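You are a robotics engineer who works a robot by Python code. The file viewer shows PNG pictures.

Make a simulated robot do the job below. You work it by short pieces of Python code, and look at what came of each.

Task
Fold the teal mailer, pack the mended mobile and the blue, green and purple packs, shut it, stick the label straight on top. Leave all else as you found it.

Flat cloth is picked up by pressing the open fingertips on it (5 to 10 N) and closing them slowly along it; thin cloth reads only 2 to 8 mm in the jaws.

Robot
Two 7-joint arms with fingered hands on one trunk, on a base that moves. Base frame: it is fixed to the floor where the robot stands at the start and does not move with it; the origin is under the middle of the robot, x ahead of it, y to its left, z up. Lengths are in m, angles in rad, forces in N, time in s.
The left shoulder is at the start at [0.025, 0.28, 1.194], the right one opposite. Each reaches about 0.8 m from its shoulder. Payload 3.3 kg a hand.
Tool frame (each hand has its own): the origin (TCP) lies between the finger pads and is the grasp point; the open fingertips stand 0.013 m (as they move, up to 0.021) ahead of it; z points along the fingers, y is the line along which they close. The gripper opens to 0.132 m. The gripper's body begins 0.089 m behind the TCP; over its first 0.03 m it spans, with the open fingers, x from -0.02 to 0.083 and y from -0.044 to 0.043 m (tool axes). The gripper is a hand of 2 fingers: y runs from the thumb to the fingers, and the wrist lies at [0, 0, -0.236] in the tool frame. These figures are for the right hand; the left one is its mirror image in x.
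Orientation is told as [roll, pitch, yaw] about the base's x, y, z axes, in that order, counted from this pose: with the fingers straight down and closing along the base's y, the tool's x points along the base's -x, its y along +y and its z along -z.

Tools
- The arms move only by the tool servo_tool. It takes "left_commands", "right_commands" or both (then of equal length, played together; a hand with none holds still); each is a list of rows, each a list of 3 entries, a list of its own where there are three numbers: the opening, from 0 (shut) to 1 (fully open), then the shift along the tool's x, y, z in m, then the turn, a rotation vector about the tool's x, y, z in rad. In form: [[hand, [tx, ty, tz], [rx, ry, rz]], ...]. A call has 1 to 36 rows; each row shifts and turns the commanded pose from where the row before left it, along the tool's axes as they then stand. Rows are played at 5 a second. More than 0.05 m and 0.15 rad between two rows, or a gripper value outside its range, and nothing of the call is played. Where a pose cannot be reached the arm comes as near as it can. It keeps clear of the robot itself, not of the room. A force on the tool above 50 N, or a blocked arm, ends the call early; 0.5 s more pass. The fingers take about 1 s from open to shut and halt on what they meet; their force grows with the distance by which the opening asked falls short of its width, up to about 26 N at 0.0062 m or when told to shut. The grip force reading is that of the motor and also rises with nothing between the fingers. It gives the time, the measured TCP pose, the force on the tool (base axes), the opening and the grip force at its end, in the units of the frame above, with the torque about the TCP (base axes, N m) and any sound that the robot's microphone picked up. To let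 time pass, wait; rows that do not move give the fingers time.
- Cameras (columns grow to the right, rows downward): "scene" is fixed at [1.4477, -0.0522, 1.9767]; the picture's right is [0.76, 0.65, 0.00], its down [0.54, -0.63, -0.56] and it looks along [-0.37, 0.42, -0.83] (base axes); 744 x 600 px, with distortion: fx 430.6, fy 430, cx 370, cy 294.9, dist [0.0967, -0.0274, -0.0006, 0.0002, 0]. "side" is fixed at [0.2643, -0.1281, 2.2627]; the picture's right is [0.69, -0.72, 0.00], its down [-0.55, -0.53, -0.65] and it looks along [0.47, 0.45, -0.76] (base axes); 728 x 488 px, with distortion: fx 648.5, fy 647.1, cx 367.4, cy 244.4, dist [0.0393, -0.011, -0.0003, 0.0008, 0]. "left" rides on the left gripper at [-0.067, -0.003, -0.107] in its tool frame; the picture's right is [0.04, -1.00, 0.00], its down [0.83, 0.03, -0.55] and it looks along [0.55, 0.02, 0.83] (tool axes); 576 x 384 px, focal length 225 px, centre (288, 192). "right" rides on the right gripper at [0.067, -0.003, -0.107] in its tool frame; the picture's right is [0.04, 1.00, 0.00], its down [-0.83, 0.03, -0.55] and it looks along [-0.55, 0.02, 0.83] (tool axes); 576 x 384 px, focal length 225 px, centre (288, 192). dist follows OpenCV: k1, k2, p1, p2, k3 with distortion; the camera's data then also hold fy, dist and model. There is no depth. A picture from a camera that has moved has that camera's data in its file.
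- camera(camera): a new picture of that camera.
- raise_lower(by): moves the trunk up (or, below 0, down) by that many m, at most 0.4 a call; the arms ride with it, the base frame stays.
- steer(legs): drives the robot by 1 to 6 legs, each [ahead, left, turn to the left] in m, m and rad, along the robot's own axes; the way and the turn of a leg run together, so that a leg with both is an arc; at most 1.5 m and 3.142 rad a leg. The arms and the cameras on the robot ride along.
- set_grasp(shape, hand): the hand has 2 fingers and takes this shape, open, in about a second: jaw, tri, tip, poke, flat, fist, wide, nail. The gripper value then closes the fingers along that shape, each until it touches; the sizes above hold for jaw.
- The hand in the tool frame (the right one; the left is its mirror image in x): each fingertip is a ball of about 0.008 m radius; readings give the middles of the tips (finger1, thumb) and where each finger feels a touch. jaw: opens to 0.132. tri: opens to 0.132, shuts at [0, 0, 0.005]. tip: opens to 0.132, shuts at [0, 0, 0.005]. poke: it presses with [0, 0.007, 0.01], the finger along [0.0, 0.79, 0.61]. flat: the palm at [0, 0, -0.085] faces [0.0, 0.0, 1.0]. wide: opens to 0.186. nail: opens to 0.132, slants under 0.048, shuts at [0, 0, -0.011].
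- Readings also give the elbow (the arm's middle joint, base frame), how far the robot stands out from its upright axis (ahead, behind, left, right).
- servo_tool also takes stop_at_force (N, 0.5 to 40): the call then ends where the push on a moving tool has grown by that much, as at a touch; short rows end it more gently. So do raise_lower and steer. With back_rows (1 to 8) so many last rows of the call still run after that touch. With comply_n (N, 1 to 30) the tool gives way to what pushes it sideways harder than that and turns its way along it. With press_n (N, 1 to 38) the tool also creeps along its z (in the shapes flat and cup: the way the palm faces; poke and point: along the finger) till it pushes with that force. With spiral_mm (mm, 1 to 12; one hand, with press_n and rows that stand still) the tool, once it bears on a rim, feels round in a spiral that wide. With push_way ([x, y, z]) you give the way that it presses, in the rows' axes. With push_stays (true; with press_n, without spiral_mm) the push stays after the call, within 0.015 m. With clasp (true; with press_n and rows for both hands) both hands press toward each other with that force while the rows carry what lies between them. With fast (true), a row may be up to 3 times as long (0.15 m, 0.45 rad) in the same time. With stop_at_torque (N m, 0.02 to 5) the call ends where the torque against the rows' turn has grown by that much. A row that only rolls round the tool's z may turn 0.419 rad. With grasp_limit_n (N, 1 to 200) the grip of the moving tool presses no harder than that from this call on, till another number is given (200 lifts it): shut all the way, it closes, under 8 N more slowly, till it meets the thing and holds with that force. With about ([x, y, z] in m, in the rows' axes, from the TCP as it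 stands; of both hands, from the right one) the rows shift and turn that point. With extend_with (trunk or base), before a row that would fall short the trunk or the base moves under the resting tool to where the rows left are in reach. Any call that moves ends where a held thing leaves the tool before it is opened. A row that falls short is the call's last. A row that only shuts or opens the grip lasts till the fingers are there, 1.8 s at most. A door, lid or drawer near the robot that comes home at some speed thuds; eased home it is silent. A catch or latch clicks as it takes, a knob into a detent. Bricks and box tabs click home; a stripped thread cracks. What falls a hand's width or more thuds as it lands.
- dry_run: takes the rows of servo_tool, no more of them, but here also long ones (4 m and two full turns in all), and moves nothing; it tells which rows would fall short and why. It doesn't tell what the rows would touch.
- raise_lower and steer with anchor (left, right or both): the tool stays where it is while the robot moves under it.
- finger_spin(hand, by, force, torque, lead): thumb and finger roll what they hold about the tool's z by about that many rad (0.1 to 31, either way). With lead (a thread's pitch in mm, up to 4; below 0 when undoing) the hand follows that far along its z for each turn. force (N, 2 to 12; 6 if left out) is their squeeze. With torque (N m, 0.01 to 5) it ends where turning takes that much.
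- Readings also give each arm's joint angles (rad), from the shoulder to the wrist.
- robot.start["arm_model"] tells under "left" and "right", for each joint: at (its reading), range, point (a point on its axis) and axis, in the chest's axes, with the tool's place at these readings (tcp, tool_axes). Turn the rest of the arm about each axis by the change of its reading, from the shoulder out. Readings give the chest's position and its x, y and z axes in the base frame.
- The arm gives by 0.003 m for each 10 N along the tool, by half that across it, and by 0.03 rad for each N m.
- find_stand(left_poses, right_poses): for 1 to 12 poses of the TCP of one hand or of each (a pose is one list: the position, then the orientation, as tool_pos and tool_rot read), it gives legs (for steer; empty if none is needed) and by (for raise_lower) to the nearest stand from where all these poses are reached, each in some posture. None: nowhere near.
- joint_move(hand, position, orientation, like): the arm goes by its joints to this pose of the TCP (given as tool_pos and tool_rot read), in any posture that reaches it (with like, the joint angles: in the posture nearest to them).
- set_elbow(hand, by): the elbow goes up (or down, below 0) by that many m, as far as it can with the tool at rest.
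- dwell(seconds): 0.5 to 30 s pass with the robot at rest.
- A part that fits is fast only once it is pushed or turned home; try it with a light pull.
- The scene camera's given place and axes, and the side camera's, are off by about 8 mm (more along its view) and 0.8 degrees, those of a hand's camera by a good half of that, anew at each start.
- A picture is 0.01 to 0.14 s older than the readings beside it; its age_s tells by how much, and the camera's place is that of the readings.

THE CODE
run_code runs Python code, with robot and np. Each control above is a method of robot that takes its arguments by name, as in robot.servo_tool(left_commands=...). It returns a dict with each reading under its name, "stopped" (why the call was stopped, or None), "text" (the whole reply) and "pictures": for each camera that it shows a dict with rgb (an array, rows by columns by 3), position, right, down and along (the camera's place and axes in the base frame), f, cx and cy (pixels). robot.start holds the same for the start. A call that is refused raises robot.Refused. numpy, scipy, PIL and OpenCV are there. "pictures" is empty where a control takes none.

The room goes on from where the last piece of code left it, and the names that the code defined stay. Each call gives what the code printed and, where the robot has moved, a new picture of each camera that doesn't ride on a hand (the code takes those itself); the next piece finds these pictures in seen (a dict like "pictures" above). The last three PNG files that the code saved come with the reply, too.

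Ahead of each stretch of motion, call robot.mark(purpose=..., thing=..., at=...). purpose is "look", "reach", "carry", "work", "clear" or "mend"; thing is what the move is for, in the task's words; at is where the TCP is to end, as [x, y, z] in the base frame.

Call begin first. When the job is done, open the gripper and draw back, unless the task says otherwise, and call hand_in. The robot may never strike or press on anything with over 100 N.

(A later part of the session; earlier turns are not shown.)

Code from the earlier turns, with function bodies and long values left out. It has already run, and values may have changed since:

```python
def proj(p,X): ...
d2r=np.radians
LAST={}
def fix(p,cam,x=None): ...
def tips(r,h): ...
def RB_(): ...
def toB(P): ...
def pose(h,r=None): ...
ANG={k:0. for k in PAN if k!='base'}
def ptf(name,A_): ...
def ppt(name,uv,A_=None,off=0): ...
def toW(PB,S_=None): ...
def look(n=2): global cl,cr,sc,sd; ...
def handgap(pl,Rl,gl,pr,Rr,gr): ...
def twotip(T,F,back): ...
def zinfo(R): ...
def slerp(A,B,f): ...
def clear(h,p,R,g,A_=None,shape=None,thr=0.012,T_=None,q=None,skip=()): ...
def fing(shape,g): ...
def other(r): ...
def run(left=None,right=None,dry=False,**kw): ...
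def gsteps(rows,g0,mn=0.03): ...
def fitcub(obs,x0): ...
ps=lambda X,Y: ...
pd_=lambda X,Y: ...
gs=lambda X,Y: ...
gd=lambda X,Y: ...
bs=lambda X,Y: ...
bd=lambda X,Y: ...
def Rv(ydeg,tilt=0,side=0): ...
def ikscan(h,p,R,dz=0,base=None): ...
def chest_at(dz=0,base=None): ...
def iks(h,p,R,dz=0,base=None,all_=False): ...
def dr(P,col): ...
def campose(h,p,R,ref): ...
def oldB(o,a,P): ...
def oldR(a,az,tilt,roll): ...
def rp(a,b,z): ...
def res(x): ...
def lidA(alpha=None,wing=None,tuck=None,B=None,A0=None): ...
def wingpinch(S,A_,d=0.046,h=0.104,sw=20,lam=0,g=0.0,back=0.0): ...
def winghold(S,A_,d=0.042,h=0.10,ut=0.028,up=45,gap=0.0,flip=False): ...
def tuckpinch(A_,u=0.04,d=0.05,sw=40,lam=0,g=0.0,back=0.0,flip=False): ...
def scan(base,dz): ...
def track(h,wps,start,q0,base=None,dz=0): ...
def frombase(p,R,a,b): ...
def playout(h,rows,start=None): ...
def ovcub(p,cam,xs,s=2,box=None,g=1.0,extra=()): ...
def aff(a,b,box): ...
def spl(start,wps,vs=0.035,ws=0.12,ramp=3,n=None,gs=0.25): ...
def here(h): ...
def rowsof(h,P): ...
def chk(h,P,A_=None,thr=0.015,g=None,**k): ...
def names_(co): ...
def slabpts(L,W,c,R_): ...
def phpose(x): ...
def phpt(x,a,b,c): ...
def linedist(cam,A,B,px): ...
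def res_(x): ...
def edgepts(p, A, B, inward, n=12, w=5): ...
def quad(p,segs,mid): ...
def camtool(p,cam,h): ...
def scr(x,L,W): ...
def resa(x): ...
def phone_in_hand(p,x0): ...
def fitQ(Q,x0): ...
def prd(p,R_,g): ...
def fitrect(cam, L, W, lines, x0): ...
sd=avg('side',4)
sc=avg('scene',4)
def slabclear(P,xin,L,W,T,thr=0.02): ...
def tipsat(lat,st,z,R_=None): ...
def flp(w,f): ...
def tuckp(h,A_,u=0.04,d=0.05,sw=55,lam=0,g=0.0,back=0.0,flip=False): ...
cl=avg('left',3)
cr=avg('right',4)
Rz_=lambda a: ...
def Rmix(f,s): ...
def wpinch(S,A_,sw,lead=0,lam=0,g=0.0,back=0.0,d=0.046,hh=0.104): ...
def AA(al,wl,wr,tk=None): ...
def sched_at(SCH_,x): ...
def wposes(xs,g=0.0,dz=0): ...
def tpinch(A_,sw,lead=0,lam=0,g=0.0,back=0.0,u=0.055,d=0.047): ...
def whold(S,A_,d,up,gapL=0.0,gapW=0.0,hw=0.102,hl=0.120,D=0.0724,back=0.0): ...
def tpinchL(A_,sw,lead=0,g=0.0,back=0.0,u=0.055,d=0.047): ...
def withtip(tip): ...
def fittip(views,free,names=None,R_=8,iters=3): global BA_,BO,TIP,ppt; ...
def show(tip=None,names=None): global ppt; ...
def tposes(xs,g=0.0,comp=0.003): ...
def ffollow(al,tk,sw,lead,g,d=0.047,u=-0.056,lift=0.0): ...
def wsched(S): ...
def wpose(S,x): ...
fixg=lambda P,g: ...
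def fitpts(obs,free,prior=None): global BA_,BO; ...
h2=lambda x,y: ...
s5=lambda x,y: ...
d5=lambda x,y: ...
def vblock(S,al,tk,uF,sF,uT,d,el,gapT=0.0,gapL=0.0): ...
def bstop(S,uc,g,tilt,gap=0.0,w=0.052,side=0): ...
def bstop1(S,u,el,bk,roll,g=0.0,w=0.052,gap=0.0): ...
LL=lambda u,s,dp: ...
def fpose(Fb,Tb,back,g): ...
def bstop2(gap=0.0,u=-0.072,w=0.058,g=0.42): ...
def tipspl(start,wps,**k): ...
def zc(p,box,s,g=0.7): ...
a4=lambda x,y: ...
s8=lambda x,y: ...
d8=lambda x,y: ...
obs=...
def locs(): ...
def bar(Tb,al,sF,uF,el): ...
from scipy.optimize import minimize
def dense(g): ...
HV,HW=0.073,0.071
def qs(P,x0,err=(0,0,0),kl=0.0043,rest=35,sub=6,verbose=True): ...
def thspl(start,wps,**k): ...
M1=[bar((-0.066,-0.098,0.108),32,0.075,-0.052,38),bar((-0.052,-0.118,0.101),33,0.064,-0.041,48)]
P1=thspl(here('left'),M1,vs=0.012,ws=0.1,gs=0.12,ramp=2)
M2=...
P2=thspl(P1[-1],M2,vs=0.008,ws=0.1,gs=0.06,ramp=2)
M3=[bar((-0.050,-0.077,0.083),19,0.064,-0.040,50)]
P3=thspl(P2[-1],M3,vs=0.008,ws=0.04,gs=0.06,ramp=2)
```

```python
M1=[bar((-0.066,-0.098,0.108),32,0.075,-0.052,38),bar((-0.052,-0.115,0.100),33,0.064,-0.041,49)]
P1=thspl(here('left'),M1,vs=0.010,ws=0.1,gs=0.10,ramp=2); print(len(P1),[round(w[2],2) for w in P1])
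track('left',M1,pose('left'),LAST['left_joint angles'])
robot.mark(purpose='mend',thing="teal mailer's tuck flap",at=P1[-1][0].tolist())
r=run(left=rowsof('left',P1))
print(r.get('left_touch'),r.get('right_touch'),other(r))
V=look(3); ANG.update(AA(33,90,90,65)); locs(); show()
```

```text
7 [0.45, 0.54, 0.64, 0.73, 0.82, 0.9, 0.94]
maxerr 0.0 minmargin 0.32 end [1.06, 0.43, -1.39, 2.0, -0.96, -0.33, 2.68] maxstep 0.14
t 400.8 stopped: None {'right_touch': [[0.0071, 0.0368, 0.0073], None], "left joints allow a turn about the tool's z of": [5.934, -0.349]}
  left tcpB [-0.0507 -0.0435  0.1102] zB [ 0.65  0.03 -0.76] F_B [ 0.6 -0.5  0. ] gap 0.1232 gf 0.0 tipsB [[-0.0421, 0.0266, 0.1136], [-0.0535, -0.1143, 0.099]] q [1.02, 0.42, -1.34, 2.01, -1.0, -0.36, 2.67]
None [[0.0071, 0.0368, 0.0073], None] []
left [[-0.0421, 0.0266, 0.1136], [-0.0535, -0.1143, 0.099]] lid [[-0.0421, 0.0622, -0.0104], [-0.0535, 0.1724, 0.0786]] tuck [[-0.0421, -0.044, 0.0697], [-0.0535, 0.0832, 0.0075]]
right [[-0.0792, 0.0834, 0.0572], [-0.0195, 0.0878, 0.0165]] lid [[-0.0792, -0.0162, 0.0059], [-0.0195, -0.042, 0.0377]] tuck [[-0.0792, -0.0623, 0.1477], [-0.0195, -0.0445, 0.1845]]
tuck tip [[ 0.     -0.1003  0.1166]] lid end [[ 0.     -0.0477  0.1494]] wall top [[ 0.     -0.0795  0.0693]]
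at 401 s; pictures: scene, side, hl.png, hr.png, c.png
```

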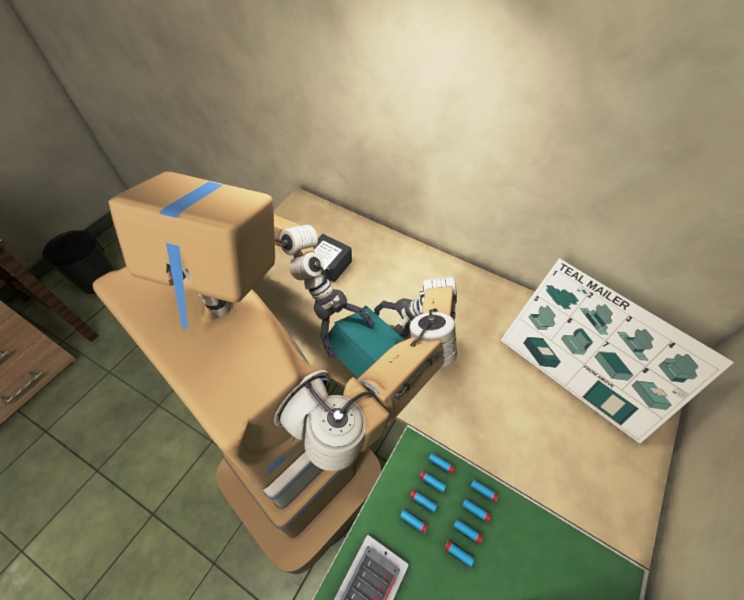

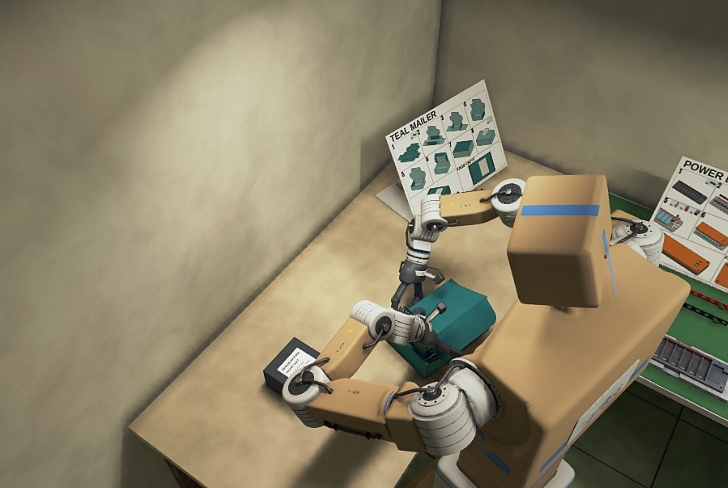

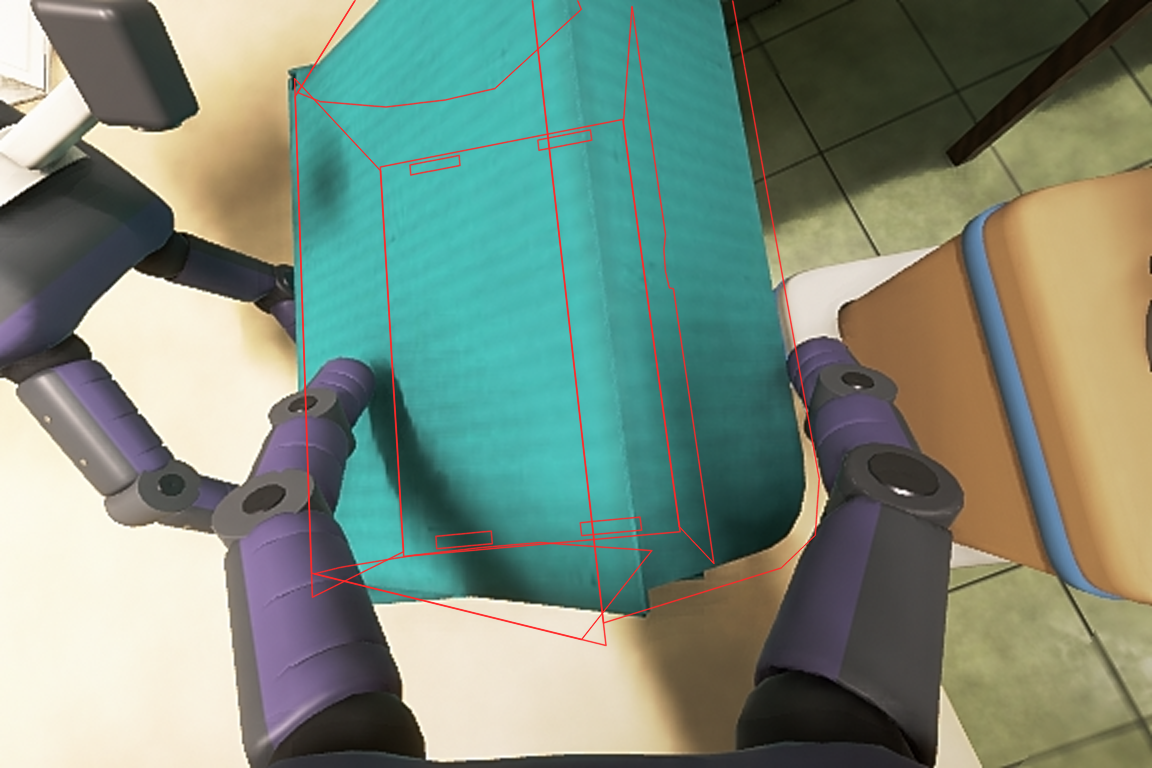

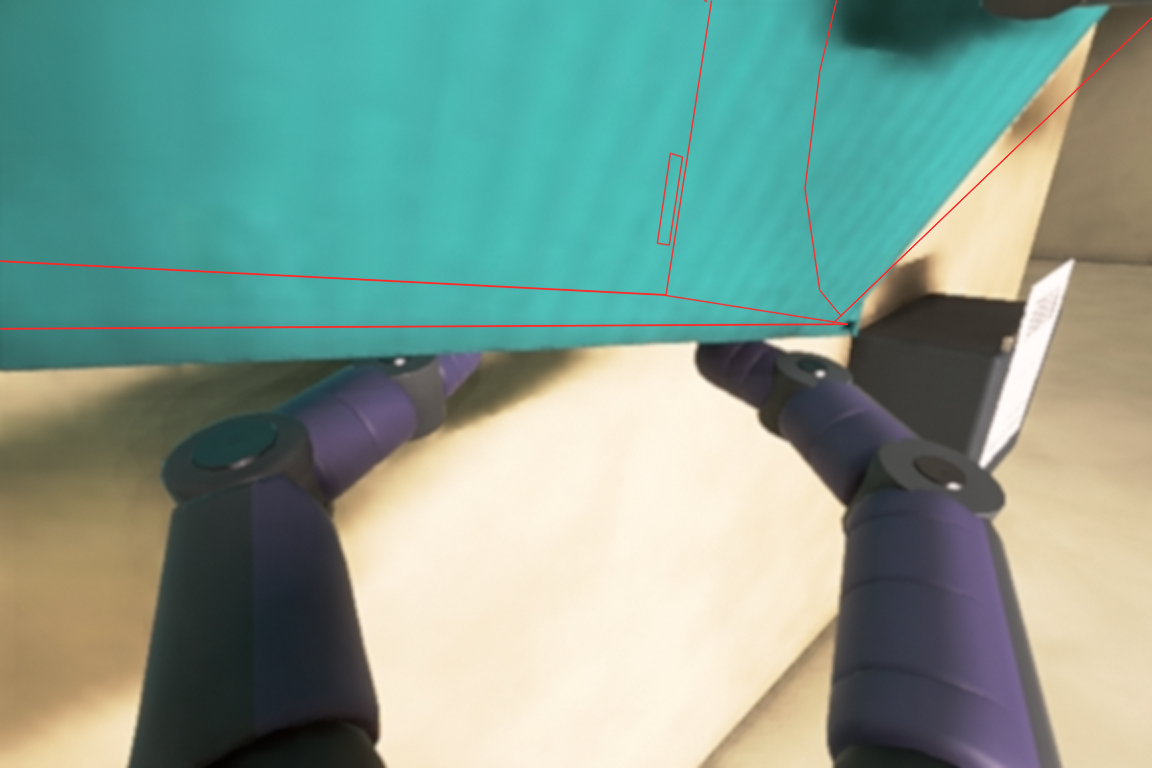

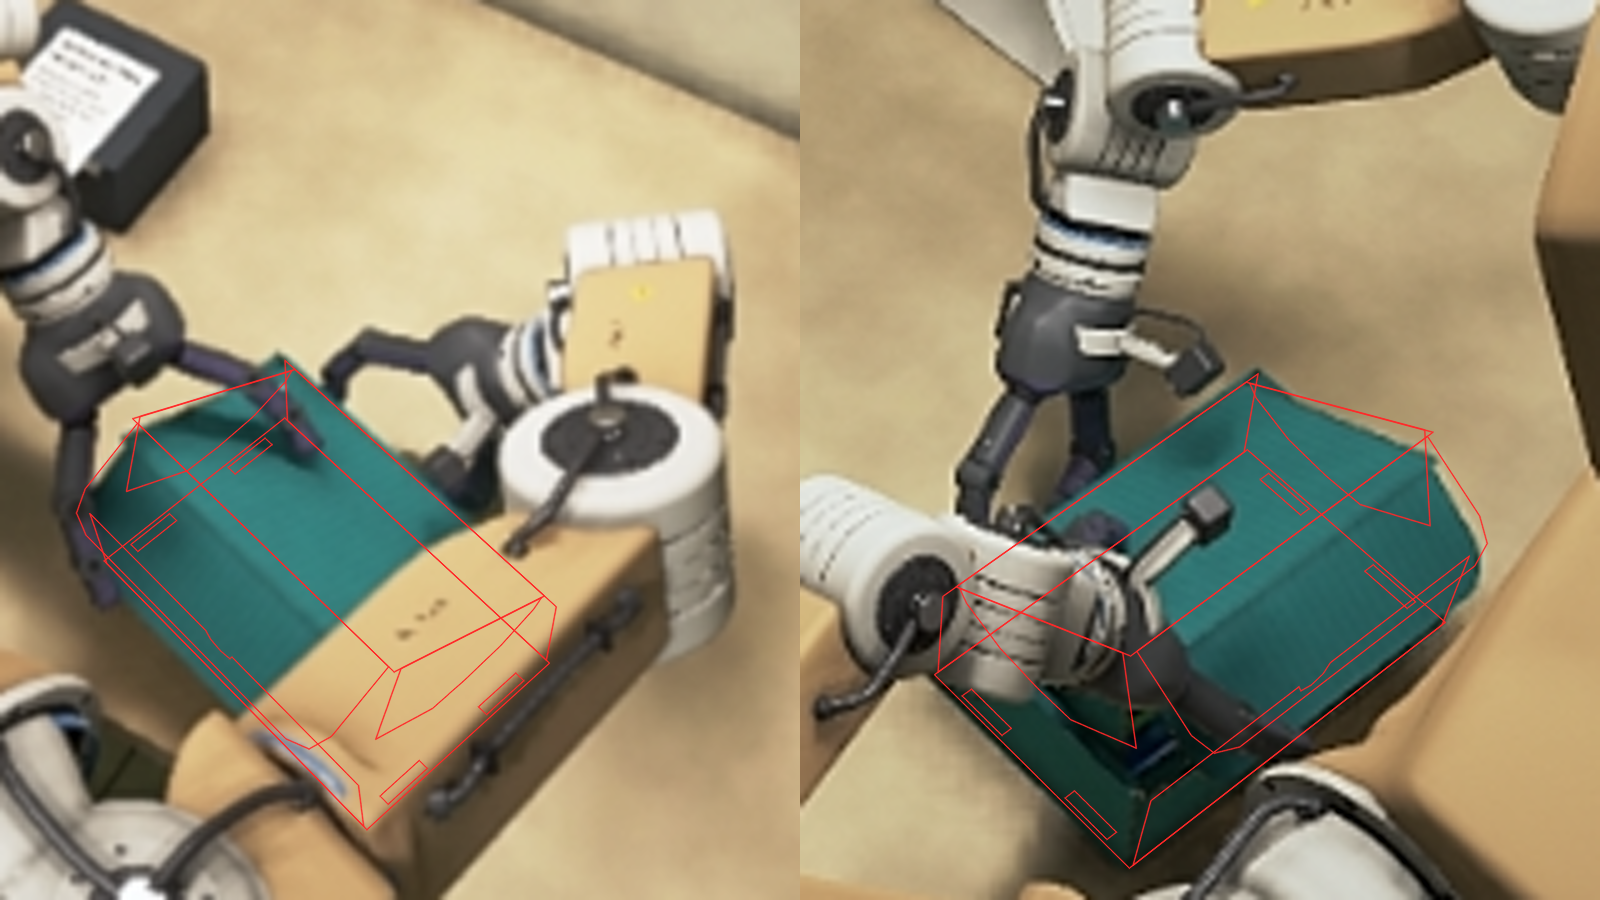

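```python
ANG.update(AA(27,90,90,66))
obs=[(cl,'left','lid',(-0.103,0.289),-0.0015,h2(646,617),.5),(cl,'left','B',(0.112,0.145),-0.001,h2(291,70),.3),(cl,'left','tuck',(-0.099,0.336),-0.001,h2(778,542),.3),(cl,'left','tuck',(-0.081,0.351),-0.001,h2(804,470),.3),
(cr,'right','B',(-0.112,0.145),-0.0017,h2(852,333),.5),
(sd,'side','lid',(0.103,0.289),-0.001,d5(1437,461),1),(sd,'side','B',(0.112,0.145),-0.001,d5(1259,370),1),(sd,'side','base',(-0.1162,-0.0745),-0.001,d5(1128,868),1),(sd,'side','tuck',(0.081,0.351),-0.001,d5(1472,592),1),(sc,'scene','B',(-0.112,0.145),-0.001,s5(279,352),1),(sc,'scene','lid',(-0.103,0.289),-0.001,s5(122,437),1)]
fitpts(obs,['lid','tuck']); locs()
print(clear('left',*here('left'),thr=0.012))
show()
```

```text
[[-0.1, -0.7], [0.2, 1.3], [0.4, 0.6], [-0.4, 0.3], [-1.6, -0.8], [0.7, -0.5], [-0.5, 0.4], [-0.2, 0.7], [0.0, -0.5], [1.3, 1.4], [0.2, 0.6]]
[1.081  0.3918 0.821 ] -6.27 {'lid': np.float64(63.0), 'tuck': np.float64(65.1)} alpha 26.2
left [[-0.0421, 0.0266, 0.1136], [-0.0535, -0.1143, 0.099]] lid [[-0.0421, 0.0606, -0.0177], [-0.0535, 0.1805, 0.0576]] tuck [[-0.0421, -0.0512, 0.0683], [-0.0535, 0.0676, -0.0089]]
right [[-0.0792, 0.0834, 0.0572], [-0.0195, 0.0878, 0.0165]] lid [[-0.0792, -0.0154, 0.0078], [-0.0195, -0.0373, 0.0424]] tuck [[-0.0792, -0.06, 0.1479], [-0.0195, -0.0377, 0.1823]]
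tuck tip [[ 0.     -0.1044  0.0956]] lid end [[ 0.     -0.0562  0.1346]] wall top [[ 0.     -0.0795  0.0693]]
{'ftip-lid': 7, 'f0-lid': 11, 'ttip-tuck': -2, 't0-tuck': 1, 't1-tuck': 7}
at 401 s; pictures: hl.png, hr.png, c.png
```

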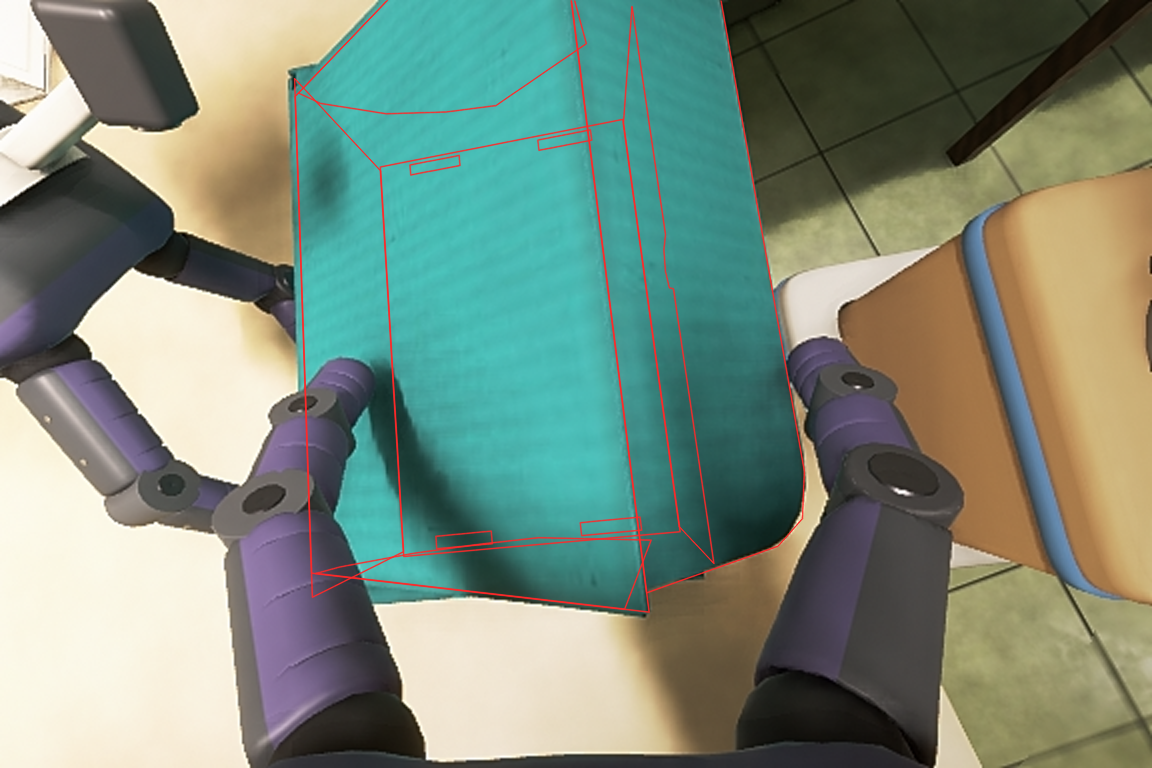

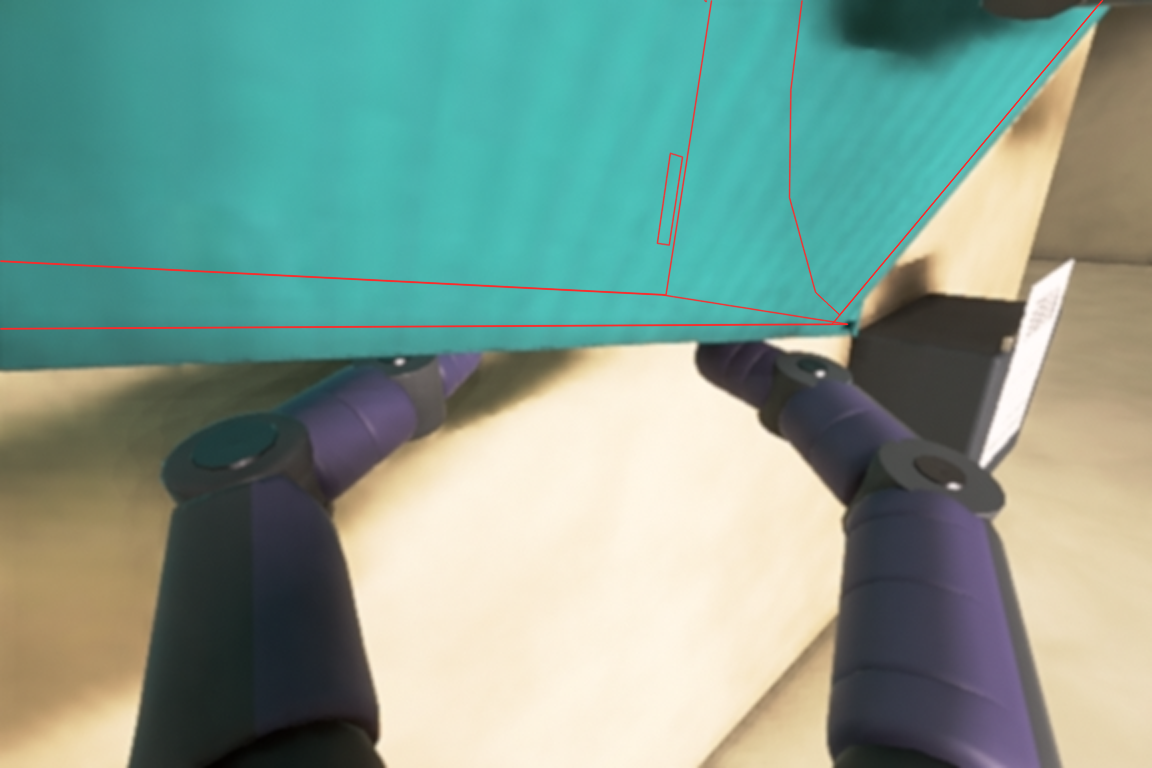

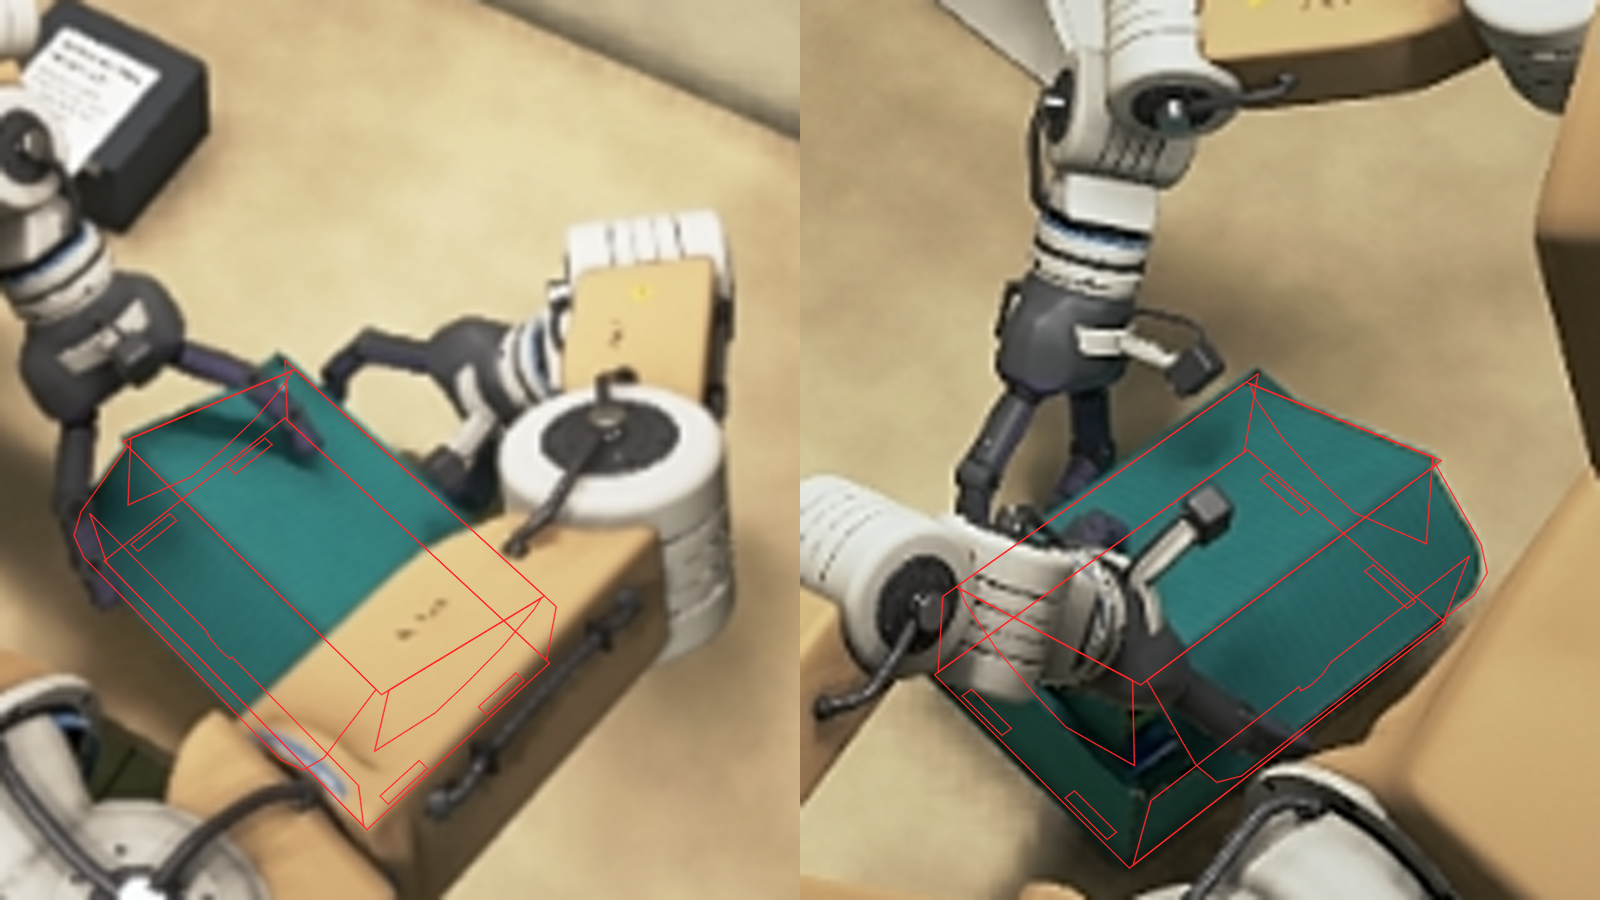

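```python
M2=[bar((-0.052,-0.117,0.086),33,0.063,-0.041,50),bar((-0.051,-0.109,0.077),33,0.063,-0.040,50),bar((-0.050,-0.095,0.077),33,0.064,-0.040,50),bar((-0.050,-0.085,0.081),33,0.064,-0.040,50),bar((-0.050,-0.076,0.083),32,0.064,-0.040,50)]
P2=thspl(here('left'),M2,vs=0.007,ws=0.1,gs=0.06,ramp=2); print(len(P2),[round(w[2],2) for w in P2])
chk('left',P2,AA(33,90,90,100),thr=0.005,skip=('tuck','lid'))
track('left',M2,pose('left'),LAST['left_joint angles'])
o_=qs([here('left')]+P2,(26.2,65),rest=64)
for err in((0,0,0.003),(0,0.002,-0.003)):
    o_=qs([here('left')]+P2,(26.2,65),rest=64,err=err,verbose=False); print(err,[x.round(0).tolist() for x,_ in o_],o_[-1][1].round(4))
```

```text
10 [0.94, 0.97, 0.97, 0.97, 0.9, 0.85, 0.8, 0.75, 0.66, 0.66]
6 [-0.048 -0.035  0.099] {'ttip-F': 4}
7 [-0.048 -0.031  0.101] {'ttip-F': 3}
8 [-0.048 -0.03   0.101] {'ttip-F': 3}
9 [-0.048 -0.027  0.102] {'ttip-F': 5}
maxerr 0.0 minmargin 0.37 end [1.04, 0.43, -1.44, 2.03, -0.88, -0.51, 2.52] maxstep 0.08
0 [22.7 60.6] tip [-0.1088  0.0886] lid f0.0 10.6 tuck t0.0 -0.1 thumb [-0.053 -0.115  0.096] 0.94
1 [23.7 62.6] tip [-0.1071  0.0901] lid f0.0 10.0 tuck t0.3 -0.2 thumb [-0.052 -0.117  0.09 ] 0.97
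2 [24.4 64.8] tip [-0.1054  0.0902] lid f0.0 8.9 tuck t0.7 -0.3 thumb [-0.052 -0.116  0.083] 0.97
3 [22.  69.5] tip [-0.1024  0.0793] lid f0.0 12.5 tuck t0.2 -0.4 thumb [-0.051 -0.112  0.078] 0.97
4 [26.1 76.4] tip [-0.0959  0.0865] lid f0.0 7.8 tuck t0.8 -0.7 thumb [-0.051 -0.105  0.077] 0.9
5 [28.5 82.4] tip [-0.0901  0.0895] lid f0.0 5.0 tuck t0.11 -1.0 thumb [-0.05  -0.099  0.077] 0.85
6 [30.  88.1] tip [-0.0844  0.0905] lid f0.0 2.7 tuck t0.11 -1.2 thumb [-0.05  -0.092  0.078] 0.8
7 [34. 92.] tip [-0.0792  0.099 ] lid f0.0 -1.3 tuck t1.0 -1.6 thumb [-0.05  -0.086  0.081] 0.75
8 [ 30.8 100.6] tip [-0.0721  0.0864] lid f0.0 -1.0 tuck t0.2 -1.6 thumb [-0.05  -0.079  0.082] 0.66
9 [ 33.  102.1] tip [-0.0699  0.0915] lid f0.0 -1.3 tuck t0.6 -1.8 thumb [-0.05  -0.076  0.083] 0.66
(0, 0, 0.003) [[24.0, 60.0], [25.0, 62.0], [25.0, 64.0], [23.0, 69.0], [27.0, 76.0], [29.0, 82.0], [31.0, 88.0], [36.0, 90.0], [33.0, 99.0], [35.0, 101.0]] [-0.0705  0.0978]
(0, 0.002, -0.003) [[21.0, 61.0], [20.0, 62.0], [18.0, 63.0], [16.0, 64.0], [13.0, 64.0], [10.0, 65.0], [7.0, 64.0], [4.0, 62.0], [1.0, 59.0], [0.0, 59.0]] [-0.103  0.018]
at 401 s; pictures: none, as the robot has not moved
```

```python
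M2=[bar((-0.052,-0.120,0.090),33,0.066,-0.041,50),bar((-0.051,-0.115,0.076),33,0.066,-0.040,50),bar((-0.050,-0.097,0.075),33,0.066,-0.040,50)]
P2=[(p,R_,g) for p,R_,g in thspl(here('left'),M2,vs=0.007,ws=0.1,gs=0.06,ramp=2)]; print(len(P2),[round(w[2],2) for w in P2])
for p,R_,g in P2: print(toB(p+R_@np.array([0,-(0.009+0.066*g),0.005])).round(4),toB(p+R_@np.array([0,(0.008+0.066*g),0.005])).round(4))
chk('left',P2,AA(33,90,90,100),thr=0.005,skip=('tuck','lid'))
robot.mark(purpose='work',thing="teal mailer's tuck flap",at=P2[-1][0].tolist())
r=run(left=rowsof('left',P2))
print(r.get('left_touch'),r.get('right_touch'),other(r))
V=look(3); ANG.update(AA(28,90,90,84)); locs(); show()
```

```text
8 [0.94, 0.97, 0.97, 0.97, 0.97, 0.91, 0.83, 0.83]
[-0.0525 -0.1161  0.0969] [-0.0418  0.0231  0.114 ]
[-0.0521 -0.1201  0.0919] [-0.0411  0.0228  0.1148]
[-0.0519 -0.12    0.0855] [-0.0409  0.0219  0.1144]
[-0.0515 -0.1181  0.0794] [-0.0404  0.0226  0.1134]
[-0.0508 -0.1136  0.0755] [-0.0397  0.0254  0.116 ]
[-0.0504 -0.1072  0.075 ] [-0.0398  0.0229  0.1155]
[-0.0502 -0.1007  0.0749] [-0.0402  0.0194  0.114 ]
[-0.05   -0.0975  0.0748] [-0.04    0.0224  0.1147]
t 402.9 stopped: None {'left_touch': [[0.0021, 0.0609, 0.0096], [0.0006, -0.0535, -0.0417]], 'right_touch': [[0.0065, 0.0361, 0.0113], None], "left joints allow a turn about the tool's z of": [5.934, -0.524]}
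  left tcpB [-0.0465 -0.0383  0.0999] zB [ 0.64  0.2  -0.74] F_B [-0.3 -1.4  3.2] gap 0.1193 gf 4.8 tipsB [[-0.0369, 0.024, 0.1158], [-0.0464, -0.0986, 0.0746]] q [0.95, 0.43, -1.4, 2.09, -0.89, -0.63, 2.5]
[[0.0021, 0.0609, 0.0096], [0.0006, -0.0535, -0.0417]] [[0.0065, 0.0361, 0.0113], None] []
left [[-0.0369, 0.024, 0.1158], [-0.0464, -0.0986, 0.0746]] lid [[-0.0369, 0.0643, -0.0165], [-0.0464, 0.1532, 0.0774]] tuck [[-0.0369, -0.0248, 0.0775], [-0.0464, 0.078, -0.0011]]
right [[-0.0791, 0.0834, 0.0574], [-0.0194, 0.0878, 0.0167]] lid [[-0.0791, -0.0156, 0.0071], [-0.0194, -0.0385, 0.0411]] tuck [[-0.0791, -0.0096, 0.1594], [-0.0194, 0.0218, 0.1858]]
tuck tip [[ 0.     -0.0888  0.0872]] lid end [[ 0.     -0.0541  0.1386]] wall top [[ 0.     -0.0795  0.0693]]
at 403 s; pictures: scene, side, hl.png, hr.png, c.png
```

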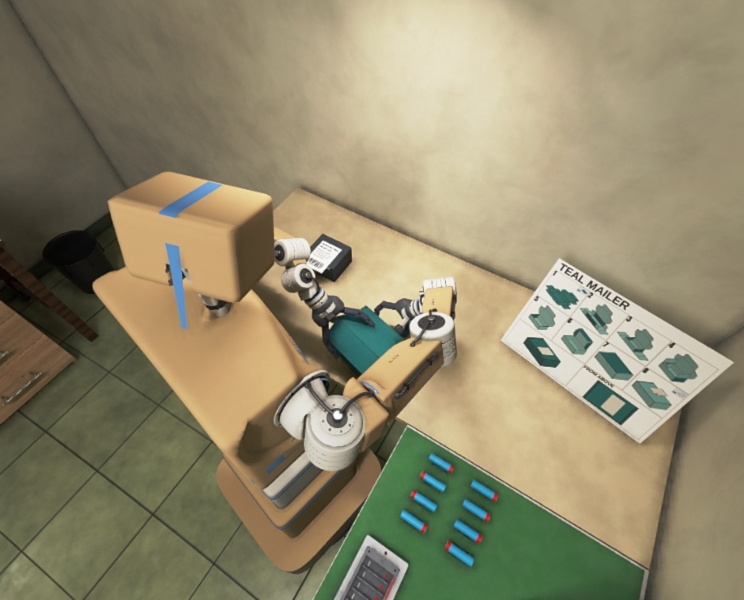

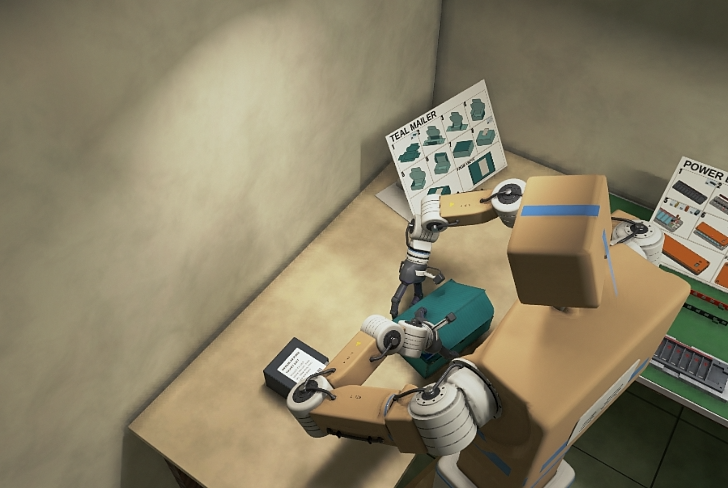

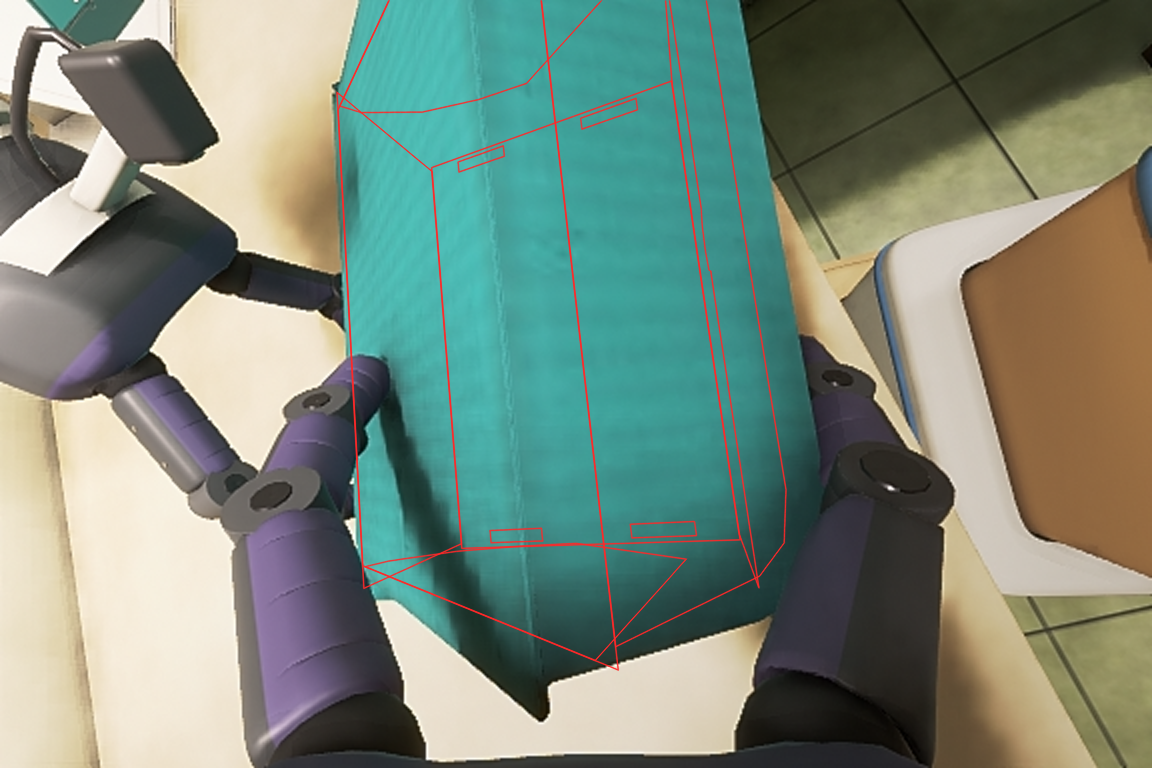

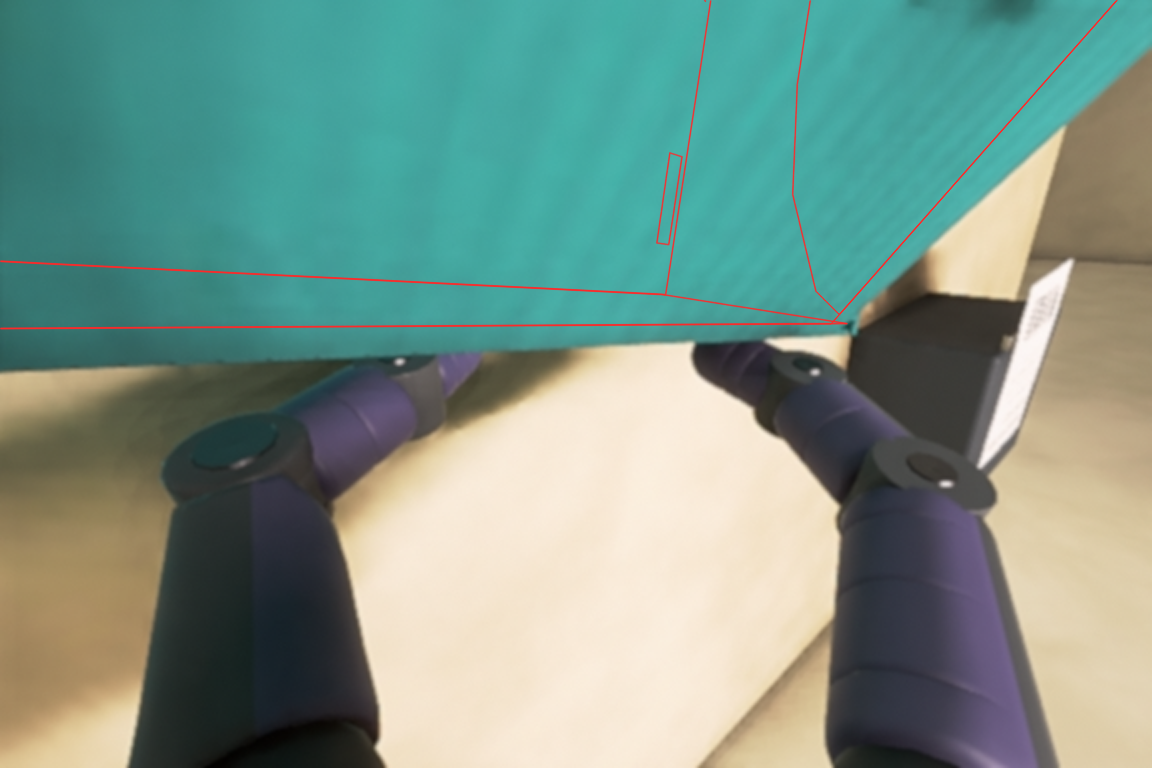

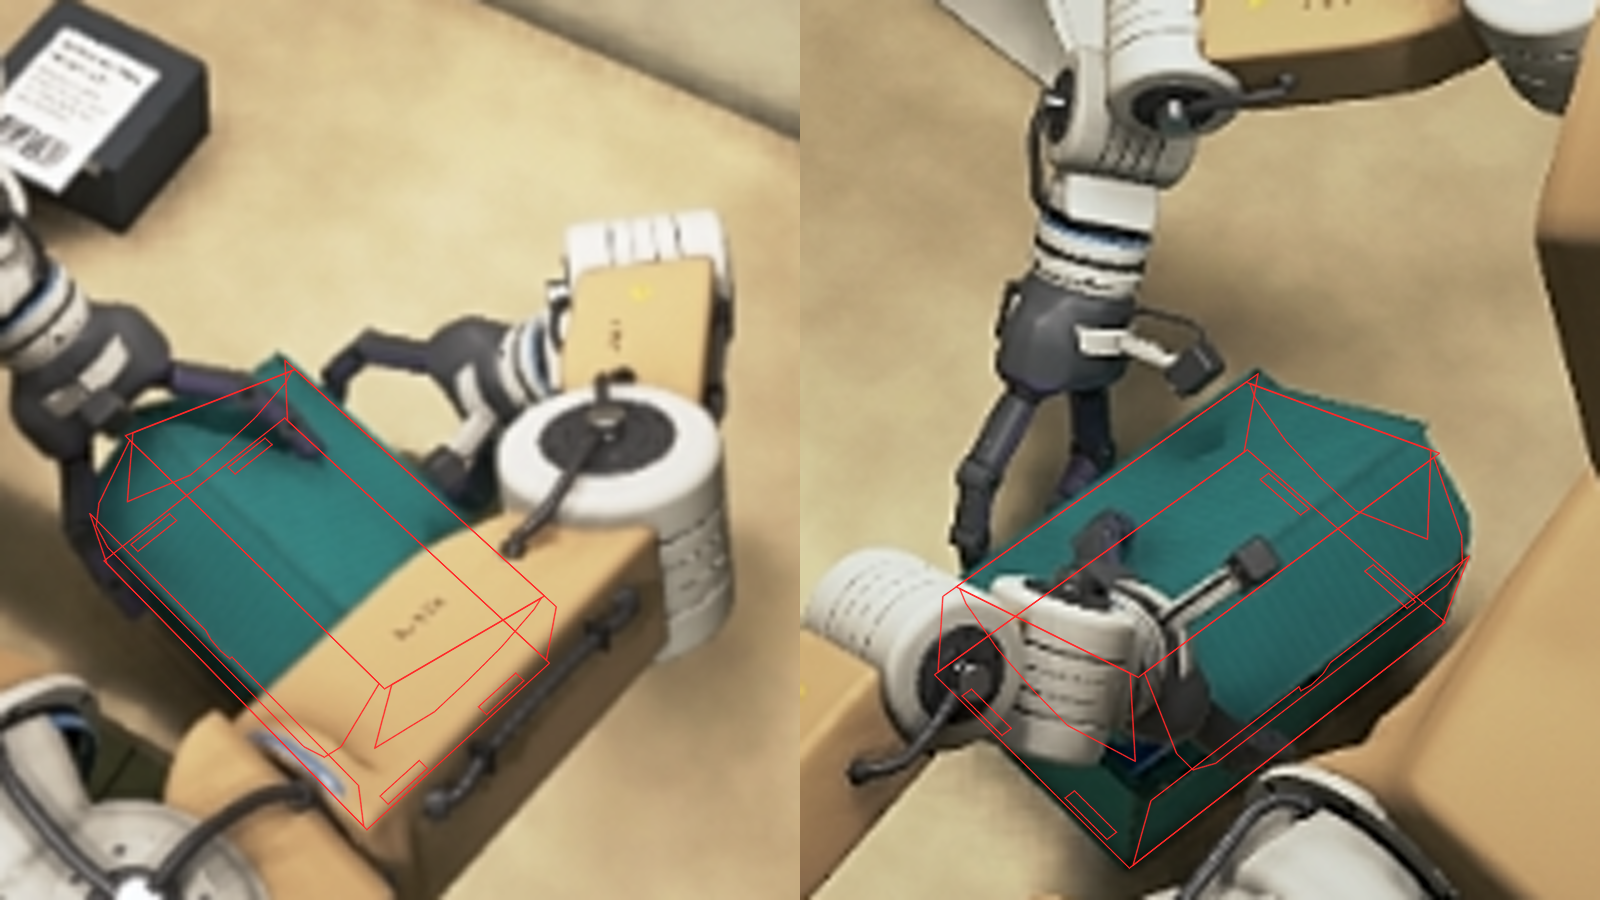

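```python
ANG.update(AA(35,90,90,70))
obs=[(cl,'left','lid',(-0.103,0.289),-0.0015,h2(545,720),.3),(cl,'left','tuck',(-0.099,0.289),-0.0015,h2(549,683),.3),
(sd,'side','lid',(0.103,0.289),-0.001,d5(1424,424),1),(sd,'side','tuck',(0.094,0.347),-0.001,d5(1470,530),.5),(sc,'scene','lid',(-0.103,0.289),-0.001,s5(135,410),.5)]
fitpts(obs,['lid','tuck']); locs()
p,R_=pose('left'); print('touch B',toB(p+np.array(r['left_touch'])@R_.T).round(4))
for tk in(66,70,74,78):
    A_=dict(ANG); A_['tuck']=tk; q=proj(fix(cl,'left'),toW(ppt('tuck',[(0.04,0.351),(-0.04,0.351)],A_,-0.0015)))*2+.5; print(tk,q.round(0).tolist(),ppt('tuck',(0,0.351),A_).round(4))
print(r['left_fingertips'],r.get('left_torque'))
show()
```

```text
[[-0.6, -0.9], [0.1, 0.6], [1.3, 0.2], [0.0, 0.6], [-0.0, 0.3]]
[1.081  0.3918 0.821 ] -6.27 {'lid': np.float64(55.1), 'tuck': np.float64(78.0)} alpha 34.1
left [[-0.0369, 0.024, 0.1158], [-0.0464, -0.0986, 0.0746]] lid [[-0.0369, 0.0657, -0.0095], [-0.0464, 0.1441, 0.0934]] tuck [[-0.0369, -0.0256, 0.0746], [-0.0464, 0.0913, 0.0194]]
right [[-0.0791, 0.0834, 0.0574], [-0.0194, 0.0878, 0.0167]] lid [[-0.0791, -0.0162, 0.0054], [-0.0194, -0.0427, 0.0367]] tuck [[-0.0791, -0.0281, 0.1578], [-0.0194, -0.003, 0.1902]]
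tuck tip [[ 0.     -0.0909  0.1089]] lid end [[ 0.     -0.0461  0.1518]] wall top [[ 0.     -0.0795  0.0693]]
touch B [[-0.0375  0.0217  0.1109]
 [-0.0777 -0.0971  0.1134]]
66 [[756.0, -39.0], [819.0, 307.0]] [[ 0.     -0.0988  0.1191]]
70 [[745.0, -19.0], [804.0, 313.0]] [[ 0.     -0.0964  0.1155]]
74 [[734.0, -2.0], [789.0, 319.0]] [[ 0.     -0.0937  0.1121]]
78 [[722.0, 15.0], [774.0, 324.0]] [[ 0.     -0.0908  0.1089]]
[[-0.0007, 0.0647, 0.0069], [-0.0006, -0.065, 0.0068]] [0.25, -0.08, 0.04]
at 403 s; pictures: hl.png, hr.png, c.png
```

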